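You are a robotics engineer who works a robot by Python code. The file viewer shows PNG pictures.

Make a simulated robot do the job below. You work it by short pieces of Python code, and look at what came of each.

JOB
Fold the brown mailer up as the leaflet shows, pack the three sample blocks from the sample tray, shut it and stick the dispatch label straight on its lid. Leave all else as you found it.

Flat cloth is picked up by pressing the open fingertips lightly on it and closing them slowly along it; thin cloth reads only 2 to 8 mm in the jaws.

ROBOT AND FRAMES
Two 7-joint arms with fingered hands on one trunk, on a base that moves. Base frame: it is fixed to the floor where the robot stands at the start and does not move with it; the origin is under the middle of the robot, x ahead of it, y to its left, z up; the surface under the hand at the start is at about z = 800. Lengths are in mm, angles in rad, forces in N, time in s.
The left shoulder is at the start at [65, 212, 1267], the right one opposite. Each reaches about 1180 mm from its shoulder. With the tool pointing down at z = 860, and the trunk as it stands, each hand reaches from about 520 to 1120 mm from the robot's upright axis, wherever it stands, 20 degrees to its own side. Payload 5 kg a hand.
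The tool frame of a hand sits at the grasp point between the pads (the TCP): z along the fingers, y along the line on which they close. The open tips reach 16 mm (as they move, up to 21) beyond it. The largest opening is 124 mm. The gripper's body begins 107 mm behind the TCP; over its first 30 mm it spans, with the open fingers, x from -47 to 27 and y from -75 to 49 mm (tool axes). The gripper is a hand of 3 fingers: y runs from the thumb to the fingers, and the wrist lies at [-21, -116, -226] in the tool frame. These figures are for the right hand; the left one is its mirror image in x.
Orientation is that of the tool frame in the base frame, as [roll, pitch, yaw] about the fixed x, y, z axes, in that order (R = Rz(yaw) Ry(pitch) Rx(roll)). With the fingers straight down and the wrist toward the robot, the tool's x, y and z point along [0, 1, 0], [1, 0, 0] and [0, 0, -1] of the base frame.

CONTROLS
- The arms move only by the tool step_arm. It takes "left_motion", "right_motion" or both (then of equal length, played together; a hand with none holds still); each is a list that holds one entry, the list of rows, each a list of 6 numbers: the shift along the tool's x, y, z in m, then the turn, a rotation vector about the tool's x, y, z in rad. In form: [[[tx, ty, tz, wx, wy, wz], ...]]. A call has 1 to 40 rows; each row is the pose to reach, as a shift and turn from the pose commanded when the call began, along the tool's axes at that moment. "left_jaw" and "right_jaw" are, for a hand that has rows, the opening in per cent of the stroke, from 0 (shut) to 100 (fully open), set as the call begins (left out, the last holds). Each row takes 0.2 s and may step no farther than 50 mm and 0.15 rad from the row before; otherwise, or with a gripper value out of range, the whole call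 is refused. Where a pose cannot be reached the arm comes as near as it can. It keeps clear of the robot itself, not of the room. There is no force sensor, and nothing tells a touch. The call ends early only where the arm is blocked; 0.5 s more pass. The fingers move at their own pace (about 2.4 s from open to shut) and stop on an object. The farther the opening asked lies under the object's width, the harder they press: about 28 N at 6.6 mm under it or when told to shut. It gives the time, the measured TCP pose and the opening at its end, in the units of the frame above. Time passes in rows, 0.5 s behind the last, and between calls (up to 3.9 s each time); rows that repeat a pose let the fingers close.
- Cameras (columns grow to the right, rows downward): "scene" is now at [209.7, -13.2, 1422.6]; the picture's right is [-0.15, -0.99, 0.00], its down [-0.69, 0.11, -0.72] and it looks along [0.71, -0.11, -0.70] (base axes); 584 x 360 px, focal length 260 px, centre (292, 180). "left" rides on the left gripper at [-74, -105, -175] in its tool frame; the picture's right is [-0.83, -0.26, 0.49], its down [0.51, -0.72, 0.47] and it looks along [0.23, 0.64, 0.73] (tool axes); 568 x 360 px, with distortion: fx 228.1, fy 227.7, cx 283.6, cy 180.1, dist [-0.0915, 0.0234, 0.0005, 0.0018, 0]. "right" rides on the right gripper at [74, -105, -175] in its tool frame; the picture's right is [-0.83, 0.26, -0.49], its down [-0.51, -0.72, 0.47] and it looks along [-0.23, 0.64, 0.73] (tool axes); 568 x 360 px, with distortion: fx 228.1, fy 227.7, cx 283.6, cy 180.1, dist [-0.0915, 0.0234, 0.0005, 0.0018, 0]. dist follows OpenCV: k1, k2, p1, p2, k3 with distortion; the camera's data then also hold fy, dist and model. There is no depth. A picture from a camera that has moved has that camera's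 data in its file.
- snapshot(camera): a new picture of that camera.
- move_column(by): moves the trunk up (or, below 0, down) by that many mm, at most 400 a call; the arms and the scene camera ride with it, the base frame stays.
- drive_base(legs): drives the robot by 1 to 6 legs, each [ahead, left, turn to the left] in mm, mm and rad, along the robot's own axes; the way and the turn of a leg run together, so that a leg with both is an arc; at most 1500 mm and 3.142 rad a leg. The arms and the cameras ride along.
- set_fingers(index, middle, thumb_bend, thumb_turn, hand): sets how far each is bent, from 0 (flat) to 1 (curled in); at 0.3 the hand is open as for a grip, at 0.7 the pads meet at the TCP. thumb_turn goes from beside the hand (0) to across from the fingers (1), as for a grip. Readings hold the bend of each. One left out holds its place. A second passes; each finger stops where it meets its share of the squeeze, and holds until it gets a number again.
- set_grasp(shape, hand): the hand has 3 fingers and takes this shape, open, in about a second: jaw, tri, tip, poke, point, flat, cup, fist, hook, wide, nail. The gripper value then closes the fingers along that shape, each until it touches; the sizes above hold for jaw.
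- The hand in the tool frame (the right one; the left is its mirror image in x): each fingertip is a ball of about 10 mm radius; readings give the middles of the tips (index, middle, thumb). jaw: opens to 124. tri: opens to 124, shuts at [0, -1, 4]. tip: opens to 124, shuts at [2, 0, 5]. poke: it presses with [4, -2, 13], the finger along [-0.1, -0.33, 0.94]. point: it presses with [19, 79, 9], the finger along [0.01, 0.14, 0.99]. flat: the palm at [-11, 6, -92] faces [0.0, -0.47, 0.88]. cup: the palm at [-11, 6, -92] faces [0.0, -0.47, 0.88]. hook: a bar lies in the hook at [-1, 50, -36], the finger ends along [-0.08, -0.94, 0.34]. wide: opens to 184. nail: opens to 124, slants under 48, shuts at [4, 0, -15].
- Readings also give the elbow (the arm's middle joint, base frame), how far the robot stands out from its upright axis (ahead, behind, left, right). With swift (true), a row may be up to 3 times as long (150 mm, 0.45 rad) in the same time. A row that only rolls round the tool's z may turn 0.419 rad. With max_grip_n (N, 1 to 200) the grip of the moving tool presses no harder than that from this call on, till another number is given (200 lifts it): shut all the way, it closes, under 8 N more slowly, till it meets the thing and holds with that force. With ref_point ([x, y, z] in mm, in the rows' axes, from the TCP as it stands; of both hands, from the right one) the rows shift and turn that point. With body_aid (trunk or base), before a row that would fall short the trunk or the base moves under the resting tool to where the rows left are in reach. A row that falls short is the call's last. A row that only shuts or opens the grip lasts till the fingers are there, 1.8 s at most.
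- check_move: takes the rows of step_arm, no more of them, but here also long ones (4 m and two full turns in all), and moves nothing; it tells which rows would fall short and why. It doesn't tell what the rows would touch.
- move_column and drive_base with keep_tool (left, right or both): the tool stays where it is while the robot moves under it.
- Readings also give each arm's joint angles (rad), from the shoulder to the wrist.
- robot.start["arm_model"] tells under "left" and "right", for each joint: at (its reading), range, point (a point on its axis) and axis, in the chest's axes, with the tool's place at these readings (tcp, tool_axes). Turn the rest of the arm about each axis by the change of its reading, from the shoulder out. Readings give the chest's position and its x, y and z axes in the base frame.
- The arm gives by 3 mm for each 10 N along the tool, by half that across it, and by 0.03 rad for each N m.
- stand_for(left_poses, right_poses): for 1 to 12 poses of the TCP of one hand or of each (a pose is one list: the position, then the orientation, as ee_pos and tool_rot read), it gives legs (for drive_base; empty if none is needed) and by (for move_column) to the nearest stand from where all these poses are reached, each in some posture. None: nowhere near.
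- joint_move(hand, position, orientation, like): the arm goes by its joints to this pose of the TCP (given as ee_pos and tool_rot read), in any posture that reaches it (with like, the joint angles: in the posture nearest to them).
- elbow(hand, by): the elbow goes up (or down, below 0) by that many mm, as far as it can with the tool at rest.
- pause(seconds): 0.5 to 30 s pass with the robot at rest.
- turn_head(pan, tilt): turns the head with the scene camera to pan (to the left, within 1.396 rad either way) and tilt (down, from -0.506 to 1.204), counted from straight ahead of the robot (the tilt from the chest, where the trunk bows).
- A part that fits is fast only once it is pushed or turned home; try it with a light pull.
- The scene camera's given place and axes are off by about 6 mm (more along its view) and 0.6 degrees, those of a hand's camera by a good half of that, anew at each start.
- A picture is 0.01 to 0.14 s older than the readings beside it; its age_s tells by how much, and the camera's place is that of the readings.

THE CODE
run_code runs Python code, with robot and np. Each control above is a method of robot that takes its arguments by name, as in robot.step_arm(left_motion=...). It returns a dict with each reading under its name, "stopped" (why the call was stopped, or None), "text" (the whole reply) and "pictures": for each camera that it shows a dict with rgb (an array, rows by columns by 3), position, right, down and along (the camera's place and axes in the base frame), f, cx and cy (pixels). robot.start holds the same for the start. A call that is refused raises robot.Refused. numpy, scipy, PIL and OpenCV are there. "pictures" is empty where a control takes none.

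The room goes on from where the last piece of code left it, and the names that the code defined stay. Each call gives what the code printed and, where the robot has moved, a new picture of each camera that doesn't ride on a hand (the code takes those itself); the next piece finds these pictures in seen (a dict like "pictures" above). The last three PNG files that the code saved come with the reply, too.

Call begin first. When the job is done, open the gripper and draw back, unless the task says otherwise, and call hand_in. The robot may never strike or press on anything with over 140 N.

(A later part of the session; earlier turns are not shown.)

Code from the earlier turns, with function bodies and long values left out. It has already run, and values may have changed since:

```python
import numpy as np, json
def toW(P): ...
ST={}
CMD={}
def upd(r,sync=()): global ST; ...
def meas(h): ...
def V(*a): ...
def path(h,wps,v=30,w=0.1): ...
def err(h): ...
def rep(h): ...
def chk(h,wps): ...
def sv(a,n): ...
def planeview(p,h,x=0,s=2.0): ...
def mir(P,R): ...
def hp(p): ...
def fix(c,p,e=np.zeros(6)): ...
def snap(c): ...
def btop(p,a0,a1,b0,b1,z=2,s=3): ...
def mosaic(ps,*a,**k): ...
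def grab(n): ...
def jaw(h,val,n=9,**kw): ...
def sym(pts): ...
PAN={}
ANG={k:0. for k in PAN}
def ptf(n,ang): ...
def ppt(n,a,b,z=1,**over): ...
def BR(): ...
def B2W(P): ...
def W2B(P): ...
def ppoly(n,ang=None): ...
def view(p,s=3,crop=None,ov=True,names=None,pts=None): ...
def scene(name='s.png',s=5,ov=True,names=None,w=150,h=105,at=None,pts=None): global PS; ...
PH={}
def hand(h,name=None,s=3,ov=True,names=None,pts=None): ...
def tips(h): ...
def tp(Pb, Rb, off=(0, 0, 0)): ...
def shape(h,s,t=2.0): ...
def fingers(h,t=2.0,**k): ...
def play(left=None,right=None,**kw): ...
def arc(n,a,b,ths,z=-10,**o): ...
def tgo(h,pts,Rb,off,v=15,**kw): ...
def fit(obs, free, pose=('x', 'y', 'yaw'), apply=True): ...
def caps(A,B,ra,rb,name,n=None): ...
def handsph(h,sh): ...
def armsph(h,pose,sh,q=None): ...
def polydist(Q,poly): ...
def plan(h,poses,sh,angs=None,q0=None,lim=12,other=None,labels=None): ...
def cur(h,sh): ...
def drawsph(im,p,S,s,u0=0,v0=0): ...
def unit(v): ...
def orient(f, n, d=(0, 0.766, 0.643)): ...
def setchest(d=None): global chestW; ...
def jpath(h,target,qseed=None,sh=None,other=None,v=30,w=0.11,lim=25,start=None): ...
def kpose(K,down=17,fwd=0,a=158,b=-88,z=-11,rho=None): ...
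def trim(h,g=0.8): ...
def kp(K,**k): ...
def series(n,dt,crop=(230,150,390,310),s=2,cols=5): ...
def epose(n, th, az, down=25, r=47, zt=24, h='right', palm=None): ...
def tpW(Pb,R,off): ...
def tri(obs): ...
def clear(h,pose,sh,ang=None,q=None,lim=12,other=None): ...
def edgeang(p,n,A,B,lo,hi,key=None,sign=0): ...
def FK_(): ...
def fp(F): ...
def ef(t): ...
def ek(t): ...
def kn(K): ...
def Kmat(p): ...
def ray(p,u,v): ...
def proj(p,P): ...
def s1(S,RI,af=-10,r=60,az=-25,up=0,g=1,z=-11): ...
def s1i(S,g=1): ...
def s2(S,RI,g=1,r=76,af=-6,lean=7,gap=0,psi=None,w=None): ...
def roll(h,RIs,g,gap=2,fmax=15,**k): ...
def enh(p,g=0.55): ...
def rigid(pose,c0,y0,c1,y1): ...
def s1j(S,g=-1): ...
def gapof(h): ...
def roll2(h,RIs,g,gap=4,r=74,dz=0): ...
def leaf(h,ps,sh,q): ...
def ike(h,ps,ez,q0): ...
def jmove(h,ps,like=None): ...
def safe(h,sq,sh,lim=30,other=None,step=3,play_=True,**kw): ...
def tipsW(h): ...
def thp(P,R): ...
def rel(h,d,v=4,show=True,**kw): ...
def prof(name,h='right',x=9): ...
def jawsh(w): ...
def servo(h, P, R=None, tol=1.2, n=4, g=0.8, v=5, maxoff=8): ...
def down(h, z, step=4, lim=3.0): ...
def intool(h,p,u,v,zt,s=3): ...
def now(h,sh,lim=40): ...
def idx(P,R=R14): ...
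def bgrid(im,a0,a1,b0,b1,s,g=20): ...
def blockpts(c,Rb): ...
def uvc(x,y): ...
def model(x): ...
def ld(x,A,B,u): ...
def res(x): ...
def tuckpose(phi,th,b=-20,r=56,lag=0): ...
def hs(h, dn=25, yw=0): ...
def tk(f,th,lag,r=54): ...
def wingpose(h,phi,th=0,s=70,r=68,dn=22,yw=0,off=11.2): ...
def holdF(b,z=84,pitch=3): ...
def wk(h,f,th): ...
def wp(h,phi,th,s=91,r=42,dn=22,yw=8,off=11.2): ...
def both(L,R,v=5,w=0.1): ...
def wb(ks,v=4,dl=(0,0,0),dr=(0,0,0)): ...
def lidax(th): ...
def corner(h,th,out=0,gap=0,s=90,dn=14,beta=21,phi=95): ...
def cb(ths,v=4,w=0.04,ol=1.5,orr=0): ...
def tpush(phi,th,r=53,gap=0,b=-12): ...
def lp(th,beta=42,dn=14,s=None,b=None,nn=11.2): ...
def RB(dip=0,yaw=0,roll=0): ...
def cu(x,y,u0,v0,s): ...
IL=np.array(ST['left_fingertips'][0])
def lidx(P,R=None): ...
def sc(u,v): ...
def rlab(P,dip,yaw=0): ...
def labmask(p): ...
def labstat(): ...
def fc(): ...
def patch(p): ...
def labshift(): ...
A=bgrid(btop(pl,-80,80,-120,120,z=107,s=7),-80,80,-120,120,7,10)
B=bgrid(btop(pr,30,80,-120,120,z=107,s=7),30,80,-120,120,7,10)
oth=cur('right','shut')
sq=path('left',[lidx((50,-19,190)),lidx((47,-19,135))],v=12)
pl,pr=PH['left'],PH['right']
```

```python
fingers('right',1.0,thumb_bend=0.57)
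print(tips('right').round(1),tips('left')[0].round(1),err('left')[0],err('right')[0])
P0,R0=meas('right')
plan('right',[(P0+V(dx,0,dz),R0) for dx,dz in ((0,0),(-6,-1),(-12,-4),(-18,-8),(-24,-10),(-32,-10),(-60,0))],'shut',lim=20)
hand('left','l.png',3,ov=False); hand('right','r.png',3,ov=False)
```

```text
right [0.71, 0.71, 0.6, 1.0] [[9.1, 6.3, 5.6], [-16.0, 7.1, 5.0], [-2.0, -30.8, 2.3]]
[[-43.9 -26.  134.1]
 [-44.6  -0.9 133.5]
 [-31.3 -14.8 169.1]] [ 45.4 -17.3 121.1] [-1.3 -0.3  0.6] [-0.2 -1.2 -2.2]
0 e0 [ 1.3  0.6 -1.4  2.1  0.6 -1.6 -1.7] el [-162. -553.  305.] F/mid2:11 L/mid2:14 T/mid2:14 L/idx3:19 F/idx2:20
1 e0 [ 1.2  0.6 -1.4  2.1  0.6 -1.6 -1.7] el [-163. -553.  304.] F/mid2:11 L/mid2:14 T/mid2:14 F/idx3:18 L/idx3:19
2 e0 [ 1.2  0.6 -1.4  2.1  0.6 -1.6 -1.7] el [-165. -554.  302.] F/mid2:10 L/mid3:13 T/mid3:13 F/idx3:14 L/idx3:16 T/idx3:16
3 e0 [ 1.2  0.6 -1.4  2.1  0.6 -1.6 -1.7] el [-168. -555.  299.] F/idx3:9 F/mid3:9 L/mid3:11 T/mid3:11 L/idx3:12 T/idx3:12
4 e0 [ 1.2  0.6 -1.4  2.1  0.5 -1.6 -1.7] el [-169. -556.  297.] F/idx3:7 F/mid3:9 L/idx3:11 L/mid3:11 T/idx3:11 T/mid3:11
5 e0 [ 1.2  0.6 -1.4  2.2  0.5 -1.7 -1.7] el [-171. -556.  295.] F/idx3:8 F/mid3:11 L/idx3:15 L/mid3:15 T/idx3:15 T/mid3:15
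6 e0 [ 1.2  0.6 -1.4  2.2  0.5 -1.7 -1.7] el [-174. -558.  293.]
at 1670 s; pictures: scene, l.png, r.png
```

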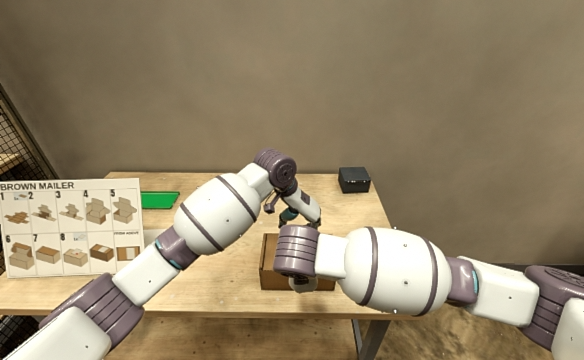

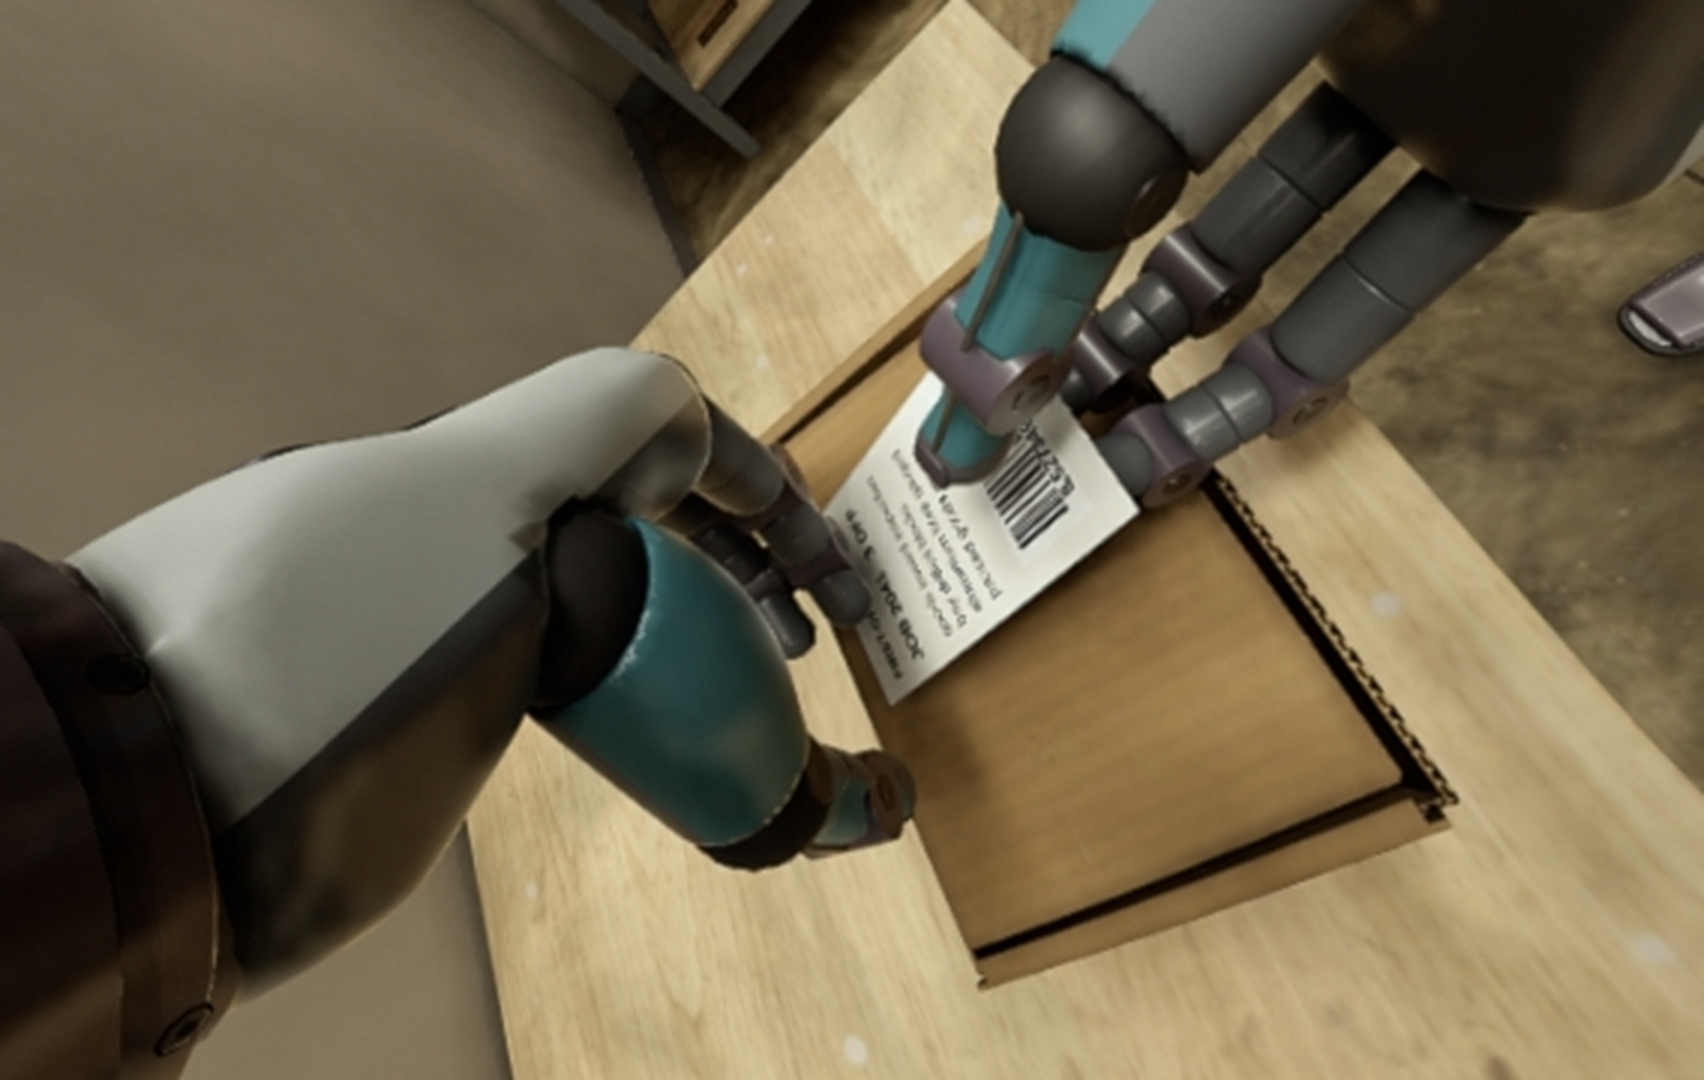

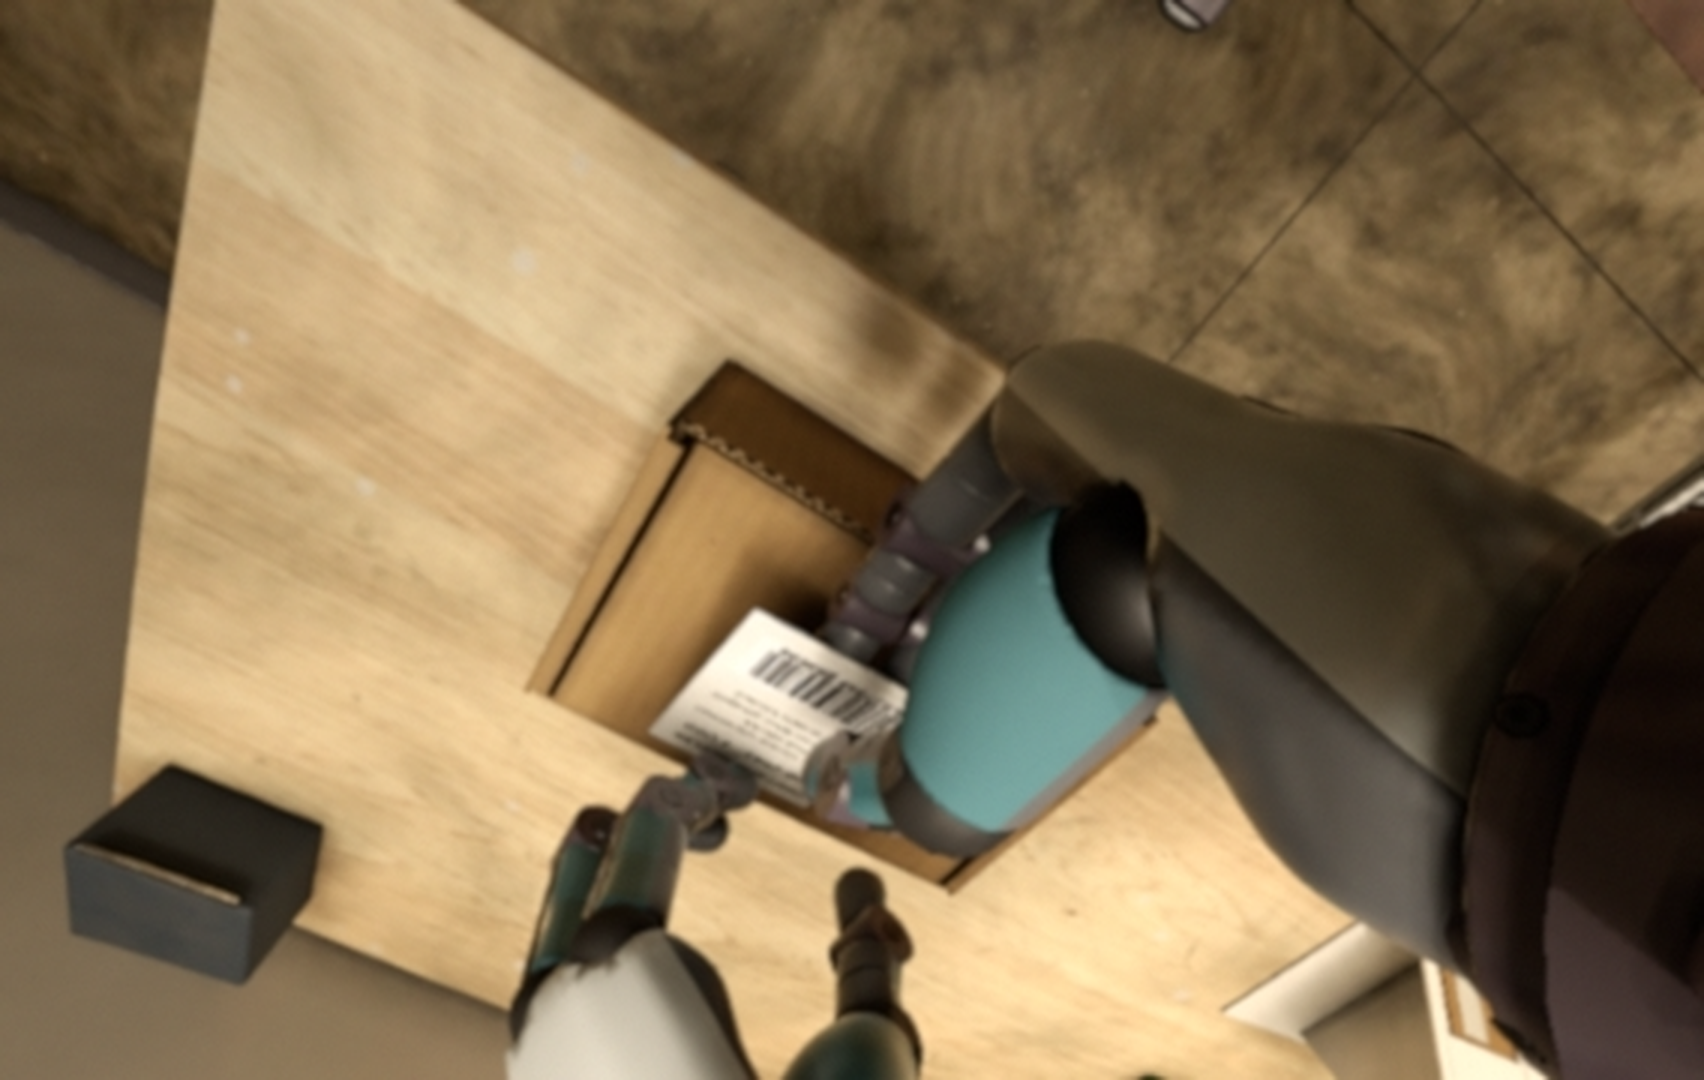

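```python
def step2(dr,dl,n=4):
    R_=CMD['right'];L_=CMD['left']
    play(right=[(R_[0]+V(*dr)*(k+1)/n,R_[1]) for k in range(n)],left=[(L_[0]+V(*dl)*(k+1)/n,L_[1]) for k in range(n)])
    print('R',tips('right')[:2].round(1).tolist(),err('right')[0],'L',tips('left')[0].round(1),err('left')[0])
def look(z=105):
    pl=PH['left']=snap('left'); pr=PH['right']=snap('right')
    A=bgrid(btop(pl,-80,80,-120,120,z=z,s=5),-80,80,-120,120,5,20)
    B=bgrid(btop(pr,-80,80,-120,120,z=z,s=5),-80,80,-120,120,5,20)
    sv(np.vstack([B,A]),'t.png')
step2((-6,0,-1),(0,0,-0.8)); step2((-5,0,-3),(0,0,-0.8))
look()
```

```text
R [[-49.6, -26.6, 134.9], [-50.3, -1.4, 135.3]] [ 0.  -1.8 -0.4] L [ 46.4 -19.  119.7] [ 0.1 -0.7  1.6]
R [[-55.4, -25.7, 132.0], [-56.0, -0.5, 132.4]] [-0.7 -1.  -0.3] L [ 46.2 -19.  118.8] [-1.1 -0.3  0.5]
at 1672 s; pictures: scene, t.png
```

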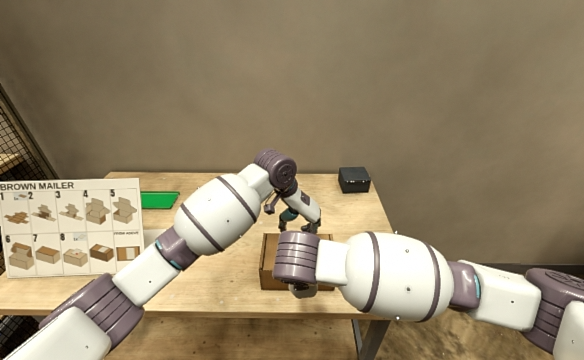

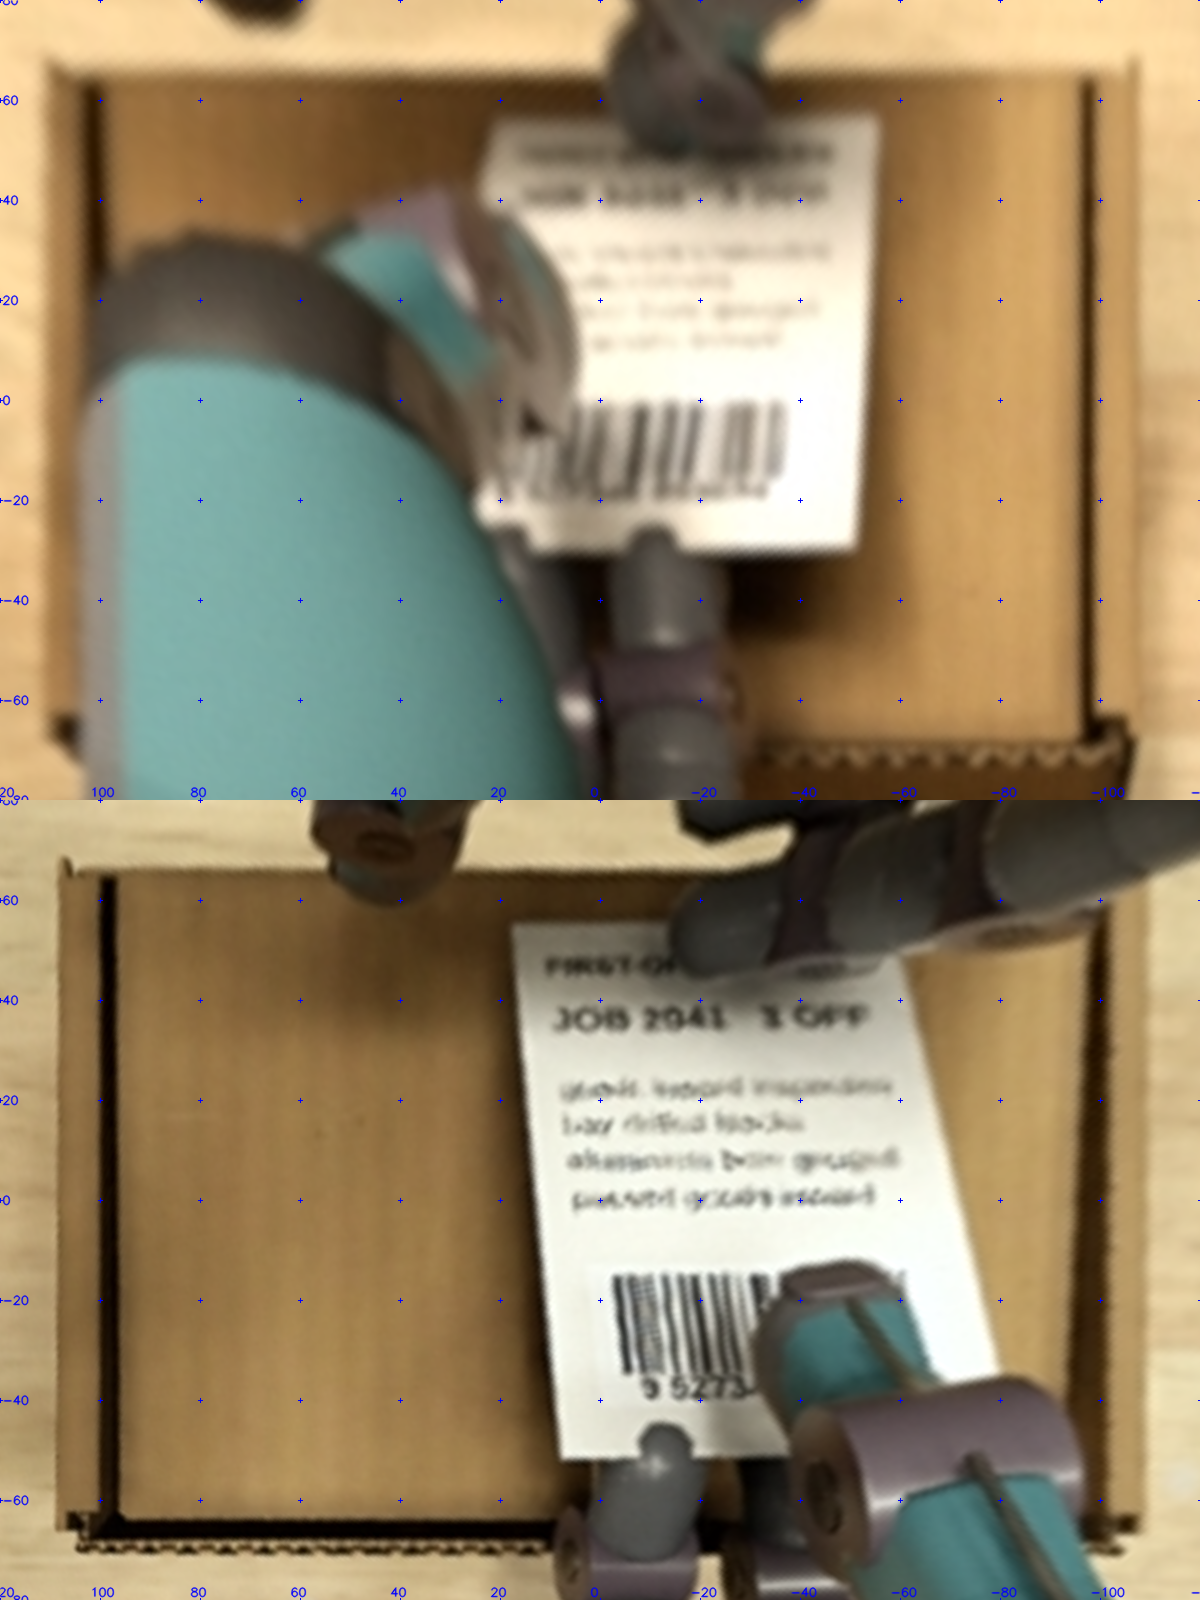

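```python
step2((-1,0,-4),(0,0,-0.8)); step2((-4,0,-3),(0,0,-0.7)); step2((-8,0,-2),(0,0,-0.7),6); step2((-8,0,0),(0,0,-0.3),4)
look()
```

```text
R [[-55.6, -26.7, 127.1], [-56.2, -1.5, 127.5]] [ 0.1 -2.  -1.2] L [ 45.7 -18.2 118.3] [-1.2 -0.6  0.4]
R [[-59.9, -25.1, 124.4], [-60.6, 0.1, 124.8]] [-0.3 -0.4 -0.9] L [ 45.6 -18.  118.2] [-1.2 -0.4  1. ]
R [[-67.0, -26.7, 122.0], [-67.6, -1.5, 122.4]] [ 0.7 -1.9 -1.3] L [ 45.6 -17.7 116.8] [-0.2 -0.4  0.2]
R [[-76.1, -25.8, 122.1], [-76.7, -0.6, 122.5]] [-0.4 -1.1 -1.2] L [ 44.4 -17.8 116.6] [-1.5 -1.5  0.4]
at 1677 s; pictures: scene, t.png
```

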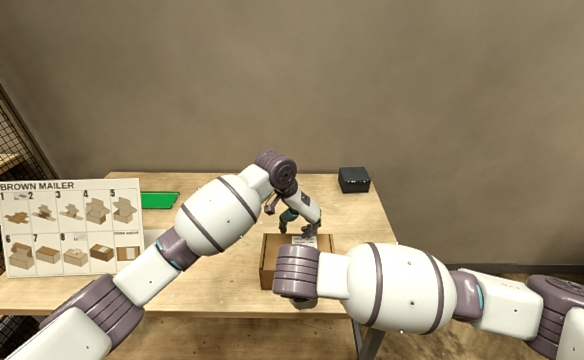

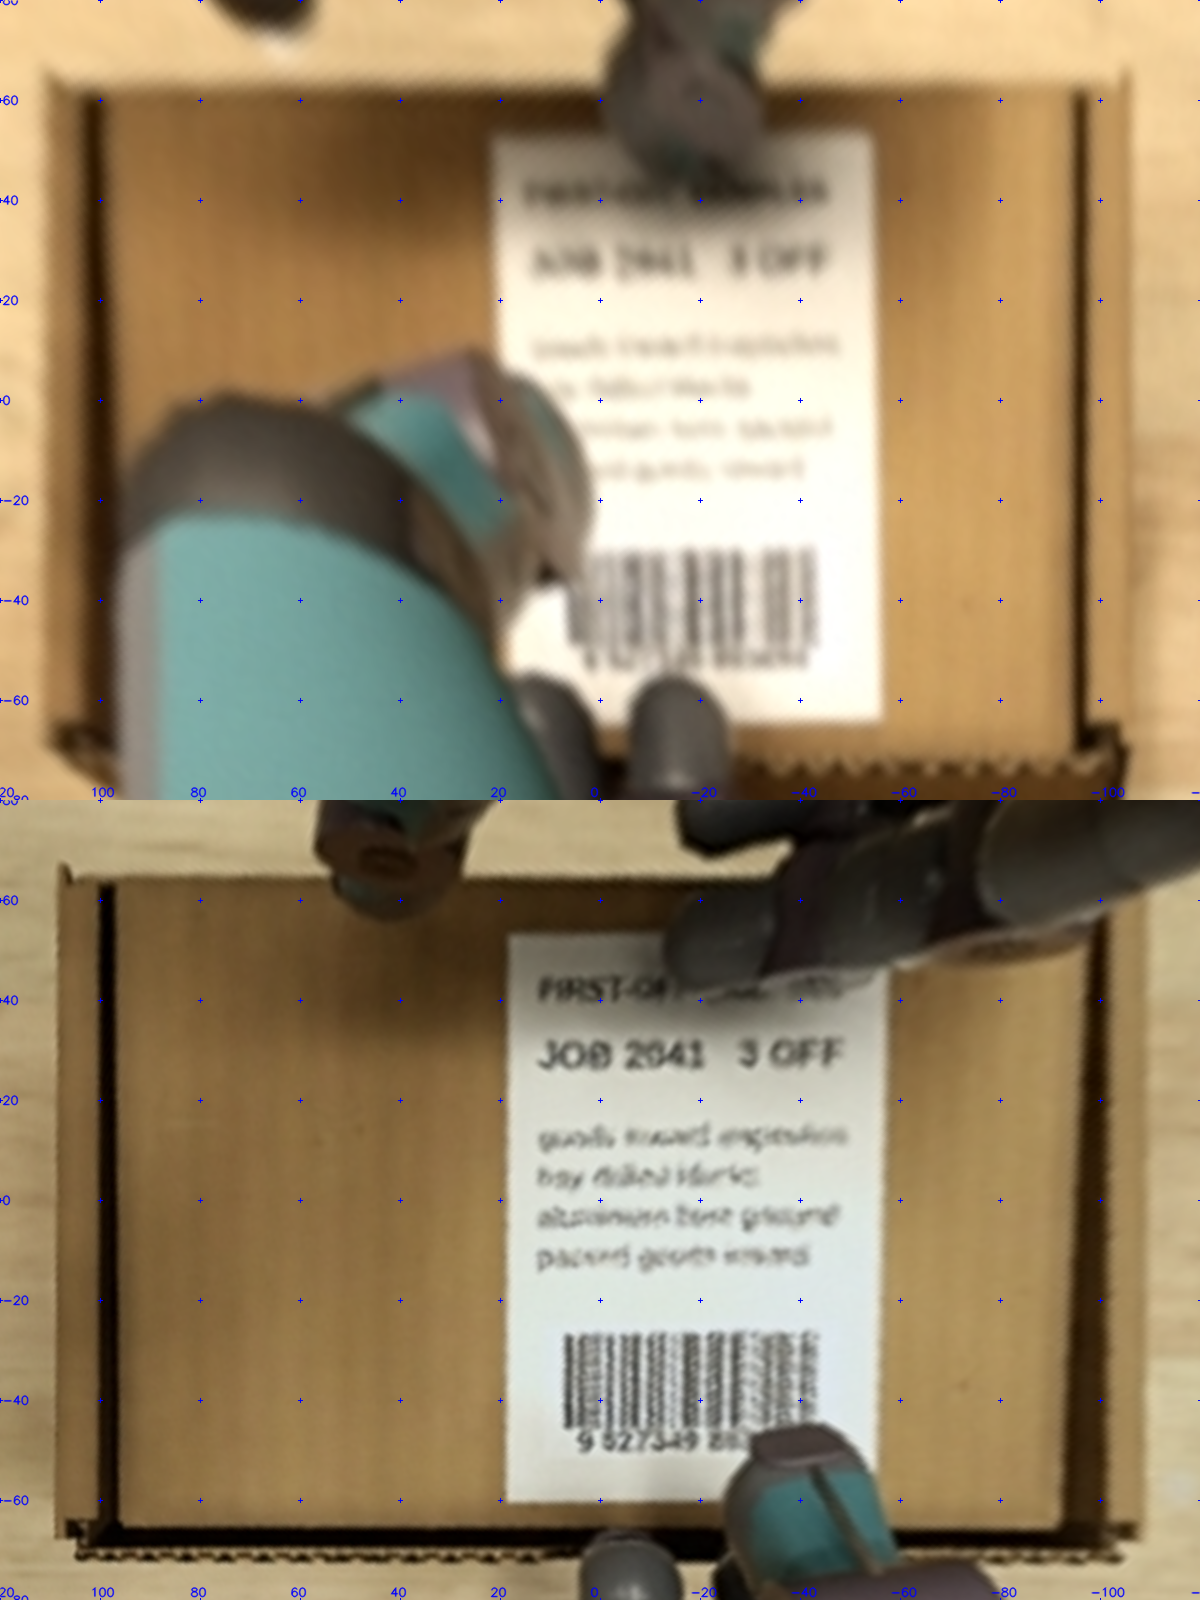

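```python
rel('right',(-25,0,8),8,show=False)
rel('left',(0,0,-2),1,show=False); print(tips('left')[0].round(1),err('left')[0])
upd(robot.pause(seconds=1.0))
rel('left',(0,0,22),5,show=False); print(tips('left')[0].round(1),err('left')[0])
look(105)
hand('right','r.png',3,ov=False)
```

```text
[ 45.5 -18.2 116.4] [-1.3 -1.2  0.9]
[ 46.  -16.8 134.5] [-1.1  0.8 -1.6]
at 1682 s; pictures: scene, t.png, r.png
```

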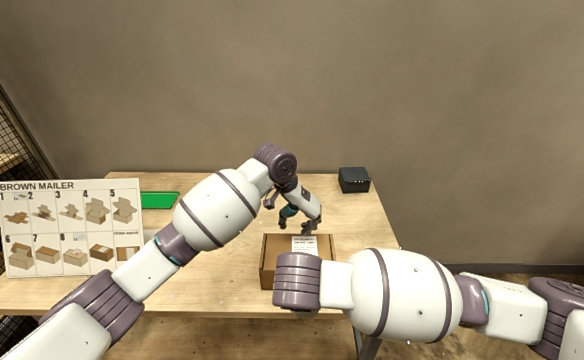

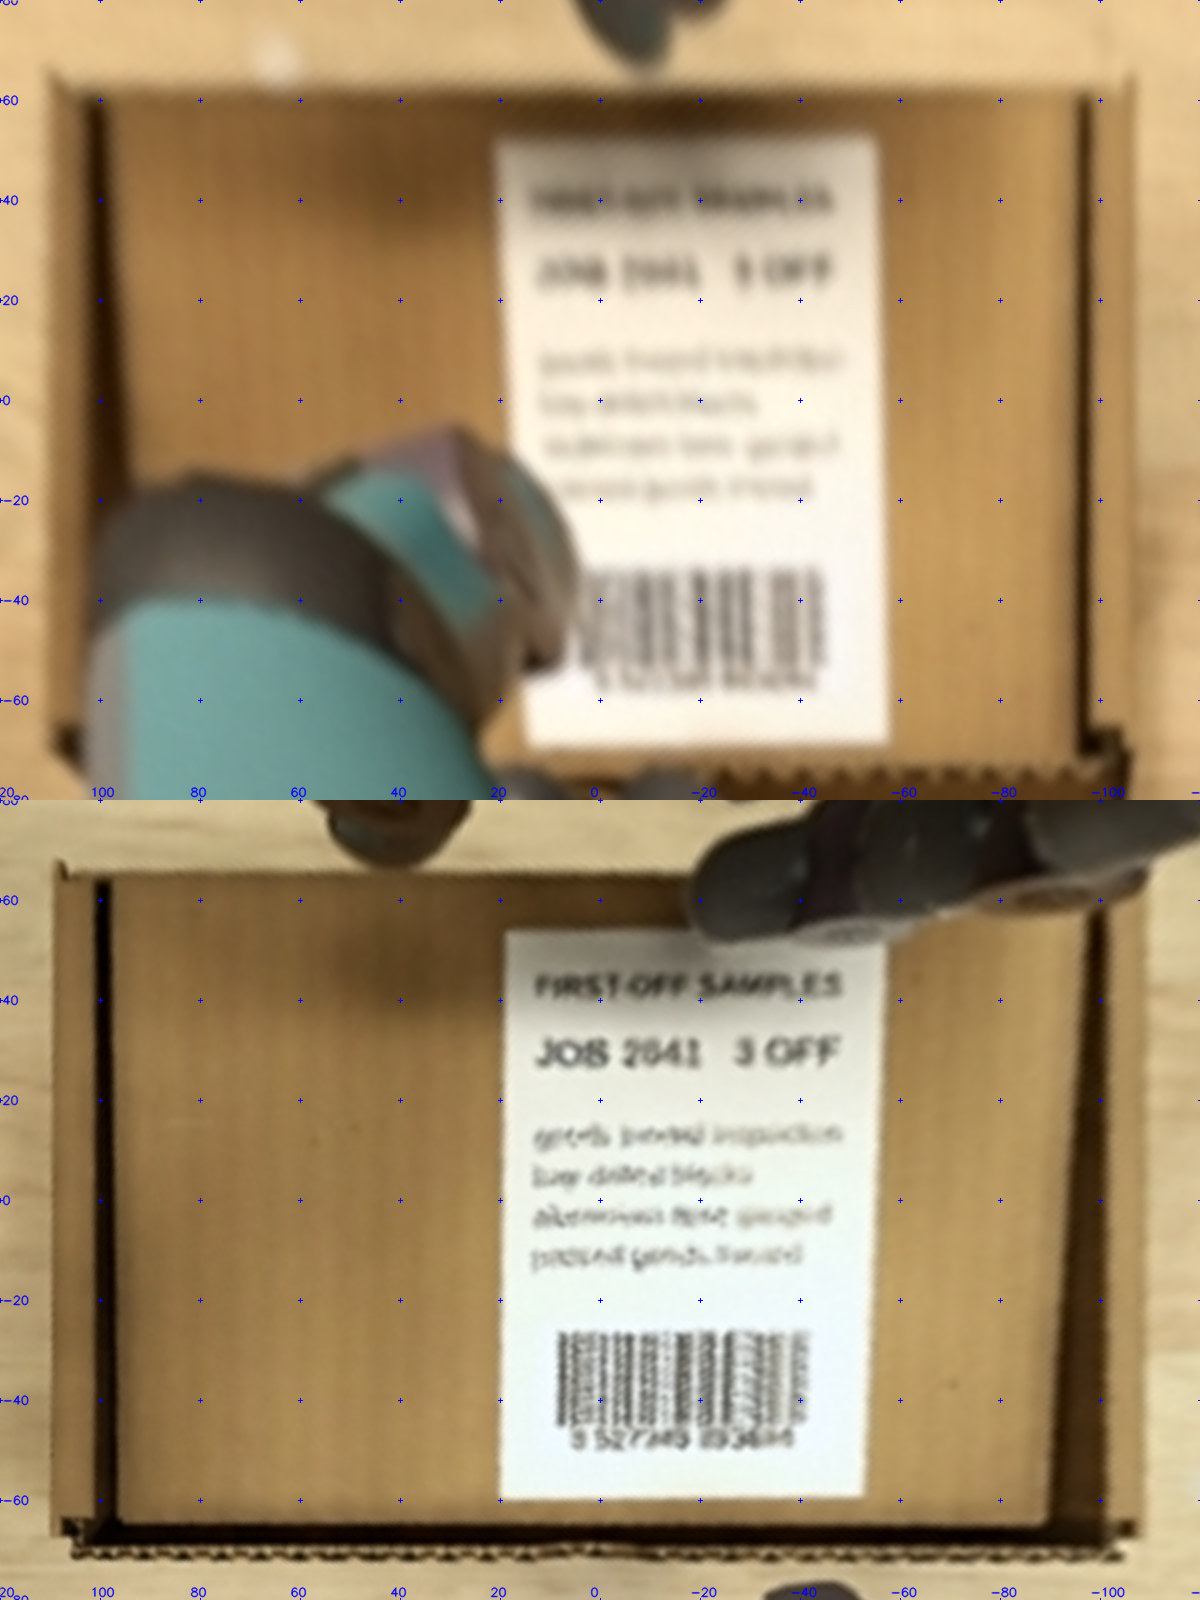

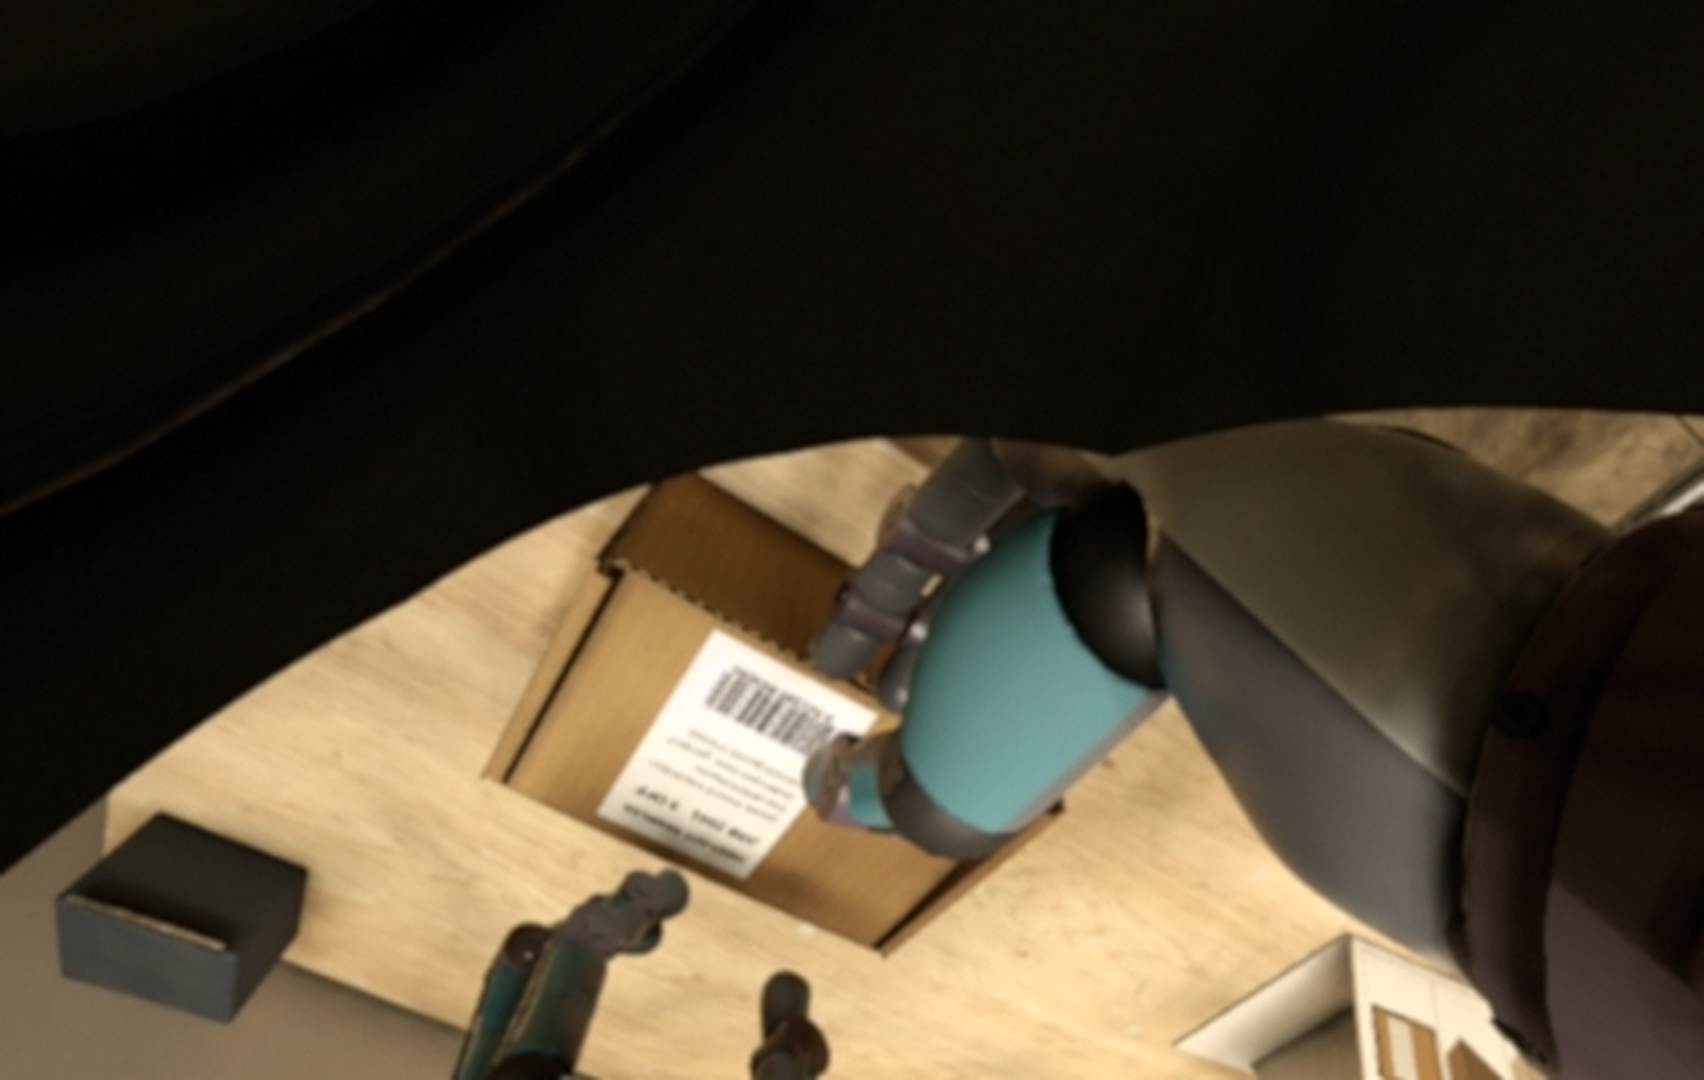

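```python
pl,pr=PH['left'],PH['right']
for n in ('L','T','Wl','F','K','Sl','Il','eFl','eKl'): print(n,PAN[n][0],np.round(PAN[n][1],1) if not isinstance(PAN[n][1],str) else PAN[n][1],np.round(PAN[n][3],1).tolist())
print(W2B(toW(pl['position'])).round(1),W2B(toW(pr['position'])).round(1))
def btri(obs):
    # obs: (picture, a, b, z of rectification)
    A=np.zeros((3,3));b=np.zeros(3)
    for p,X in obs:
        c=W2B(toW(p['position'])); w=unit(V(*X)-c); M=np.eye(3)-np.outer(w,w);A+=M;b+=M@c
    X=np.linalg.solve(A,b); return X.round(1)
def g(u,v): return (80-(v%800)/5,120-u/5,105)
print('NR',btri([(pr,g(889,743)),(pl,g(864,1495))]),'NL',btri([(pr,g(529,747)),(pl,g(500,1498))]),'FL',btri([(pr,g(495,138)),(pl,g(505,930))]))
sv(view(pl,3,None,False),'l.png')
```

```text
L K [170   0] [[170.0, 97.5], [300.0, 97.5], [300.0, -97.5], [170.0, -97.5]]
T L [300   0] [[300.0, 93.5], [360.0, 93.5], [374.0, 88.0], [380.0, 74.0], [380.0, -74.0], [374.0, -88.0], [360.0, -93.5], [300.0, -93.5]]
Wl L [ 0.  97.5] [[172.0, 97.5], [176.0, 120.0], [186.0, 142.0], [200.0, 162.0], [227.0, 191.0], [255.0, 191.5], [262.0, 186.0], [292.0, 97.5]]
F base [-66.5   0. ] [[-66.5, 105.0], [-169.0, 105.0], [-169.0, 11.0], [-162.0, 9.0], [-158.0, 0.1], [-158.0, -0.1], [-162.0, -9.0], [-169.0, -11.0], [-169.0, -105.0], [-66.5, -105.0]]
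K base [66.5  0. ] [[66.5, 105.0], [170.0, 105.0], [170.0, -105.0], [66.5, -105.0]]
Sl base [  0. 108.] [[-68.0, 108.0], [-68.0, 211.0], [68.0, 211.0], [68.0, 108.0]]
Il Rl [  0.  218.5] [[-64.0, 218.5], [-61.0, 319.0], [-46.0, 319.0], [-44.0, 322.0], [-26.0, 322.0], [-24.0, 319.0], [24.0, 319.0], [26.0, 322.0], [44.0, 322.0], [46.0, 319.0], [61.0, 319.0], [64.0, 218.5]]
eFl F [  0 105] [[-69.5, 105.0], [-69.5, 163.0], [-73.0, 167.5], [-152.0, 167.5], [-166.5, 143.0], [-167.0, 105.0]]
eKl K [  0 105] [[69.5, 105.0], [69.5, 163.0], [73.0, 167.5], [152.0, 167.5], [166.5, 143.0], [167.0, 105.0]]
[-64.   64.  325.1] [-218.7  -87.4  309.5]
NR [-59.7 -57.1  94.5] NL [-60.3  18.8  94. ] FL [ 52.5  20.  105.9]
at 1682 s; pictures: l.png
```

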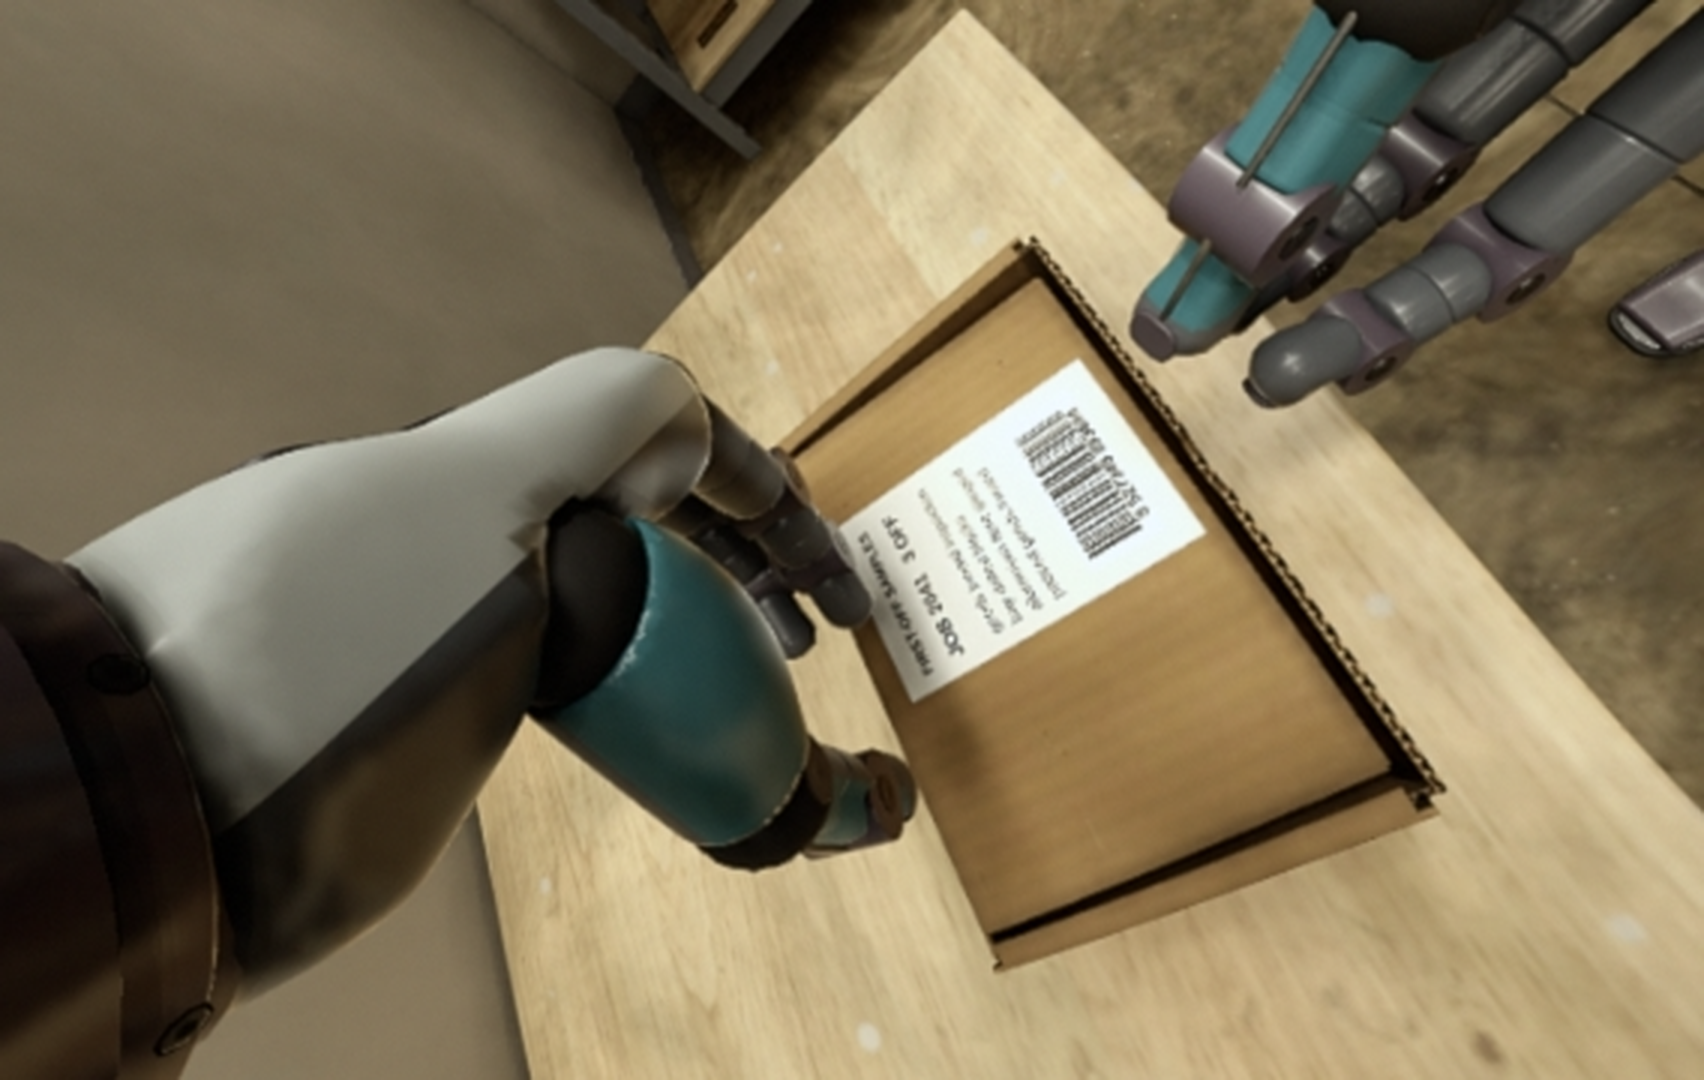

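```python
ANG['L']=96
rel('right',(0,-40,10),10,show=False); rep('right')
oth=cur('right','shut')
t=lidx((0,-19,122)); sq=path('left',[lidx((0,-19,135)),t],v=10)
safe('left',sq,jawsh(44),lim=6,other=oth)
def press(zmin,lag=2.4,step=1.5,hold=0.6):
    e0=-1.6
    for i in range(16):
        rel('left',(0,0,-step),2,show=False); t=tips('left'); e=err('left')[0]; print(t[0].round(1),t[1].round(1),e,ST['left_fingertips'][0])
        if e[2]-e0>lag or t[0][2]<zmin: break
    if hold: upd(robot.pause(seconds=hold))
press(107.5)
look(105)
```

```text
right P [  20.  -182.4  149.2] err [-2.  -1.8 -0.1] [-0.1 -0.2 -0.3] w 24.3 q [1.213, 0.679, -1.382, 2.267, 0.557, -1.662, -1.681]
left P [ 129.4 -114.6  135.8] err [-0.6 -0.6 -1.1] [ 0.1 -0.   0.1] w 42.3 q [1.093, 0.386, -0.862, 1.717, 0.941, -1.532, -0.668]
elbow [-174.  253.  244.]
[ -1.6 -19.7 118.5] [ 21.2 -19.1 123.5] [-1.7 -1.1 -2.2] [-7.9, 32.2, 4.6]
[ -2.  -20.3 118. ] [ 20.9 -19.7 123. ] [-2.1 -1.6 -1.2] [-7.9, 32.2, 4.6]
[ -0.1 -18.8 116.3] [ 22.7 -18.2 121.3] [-0.2 -0.2 -1.4] [-7.9, 32.2, 4.6]
[ -0.6 -20.3 114.9] [ 22.2 -19.7 119.9] [-0.7 -1.7 -1.3] [-7.9, 32.2, 4.6]
[  0.1 -19.3 113.5] [ 22.9 -18.7 118.5] [-0.  -0.7 -1.2] [-7.9, 32.2, 4.6]
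[ -2.6 -19.4 112.7] [ 21.8 -18.8 117.4] [-1.2 -0.8 -0.8] [-9.3, 32.0, 4.0]
[  0.3 -17.6 111.5] [ 22.7 -19.6 116.6] [-0.2 -1.5 -0.1] [-7.5, 29.8, 5.5]
[ -0.7 -17.8 111.5] [ 21.8 -19.8 116.6] [-1.2 -1.7  1.3] [-7.5, 29.8, 5.5]
at 1690 s; pictures: scene, t.png
```

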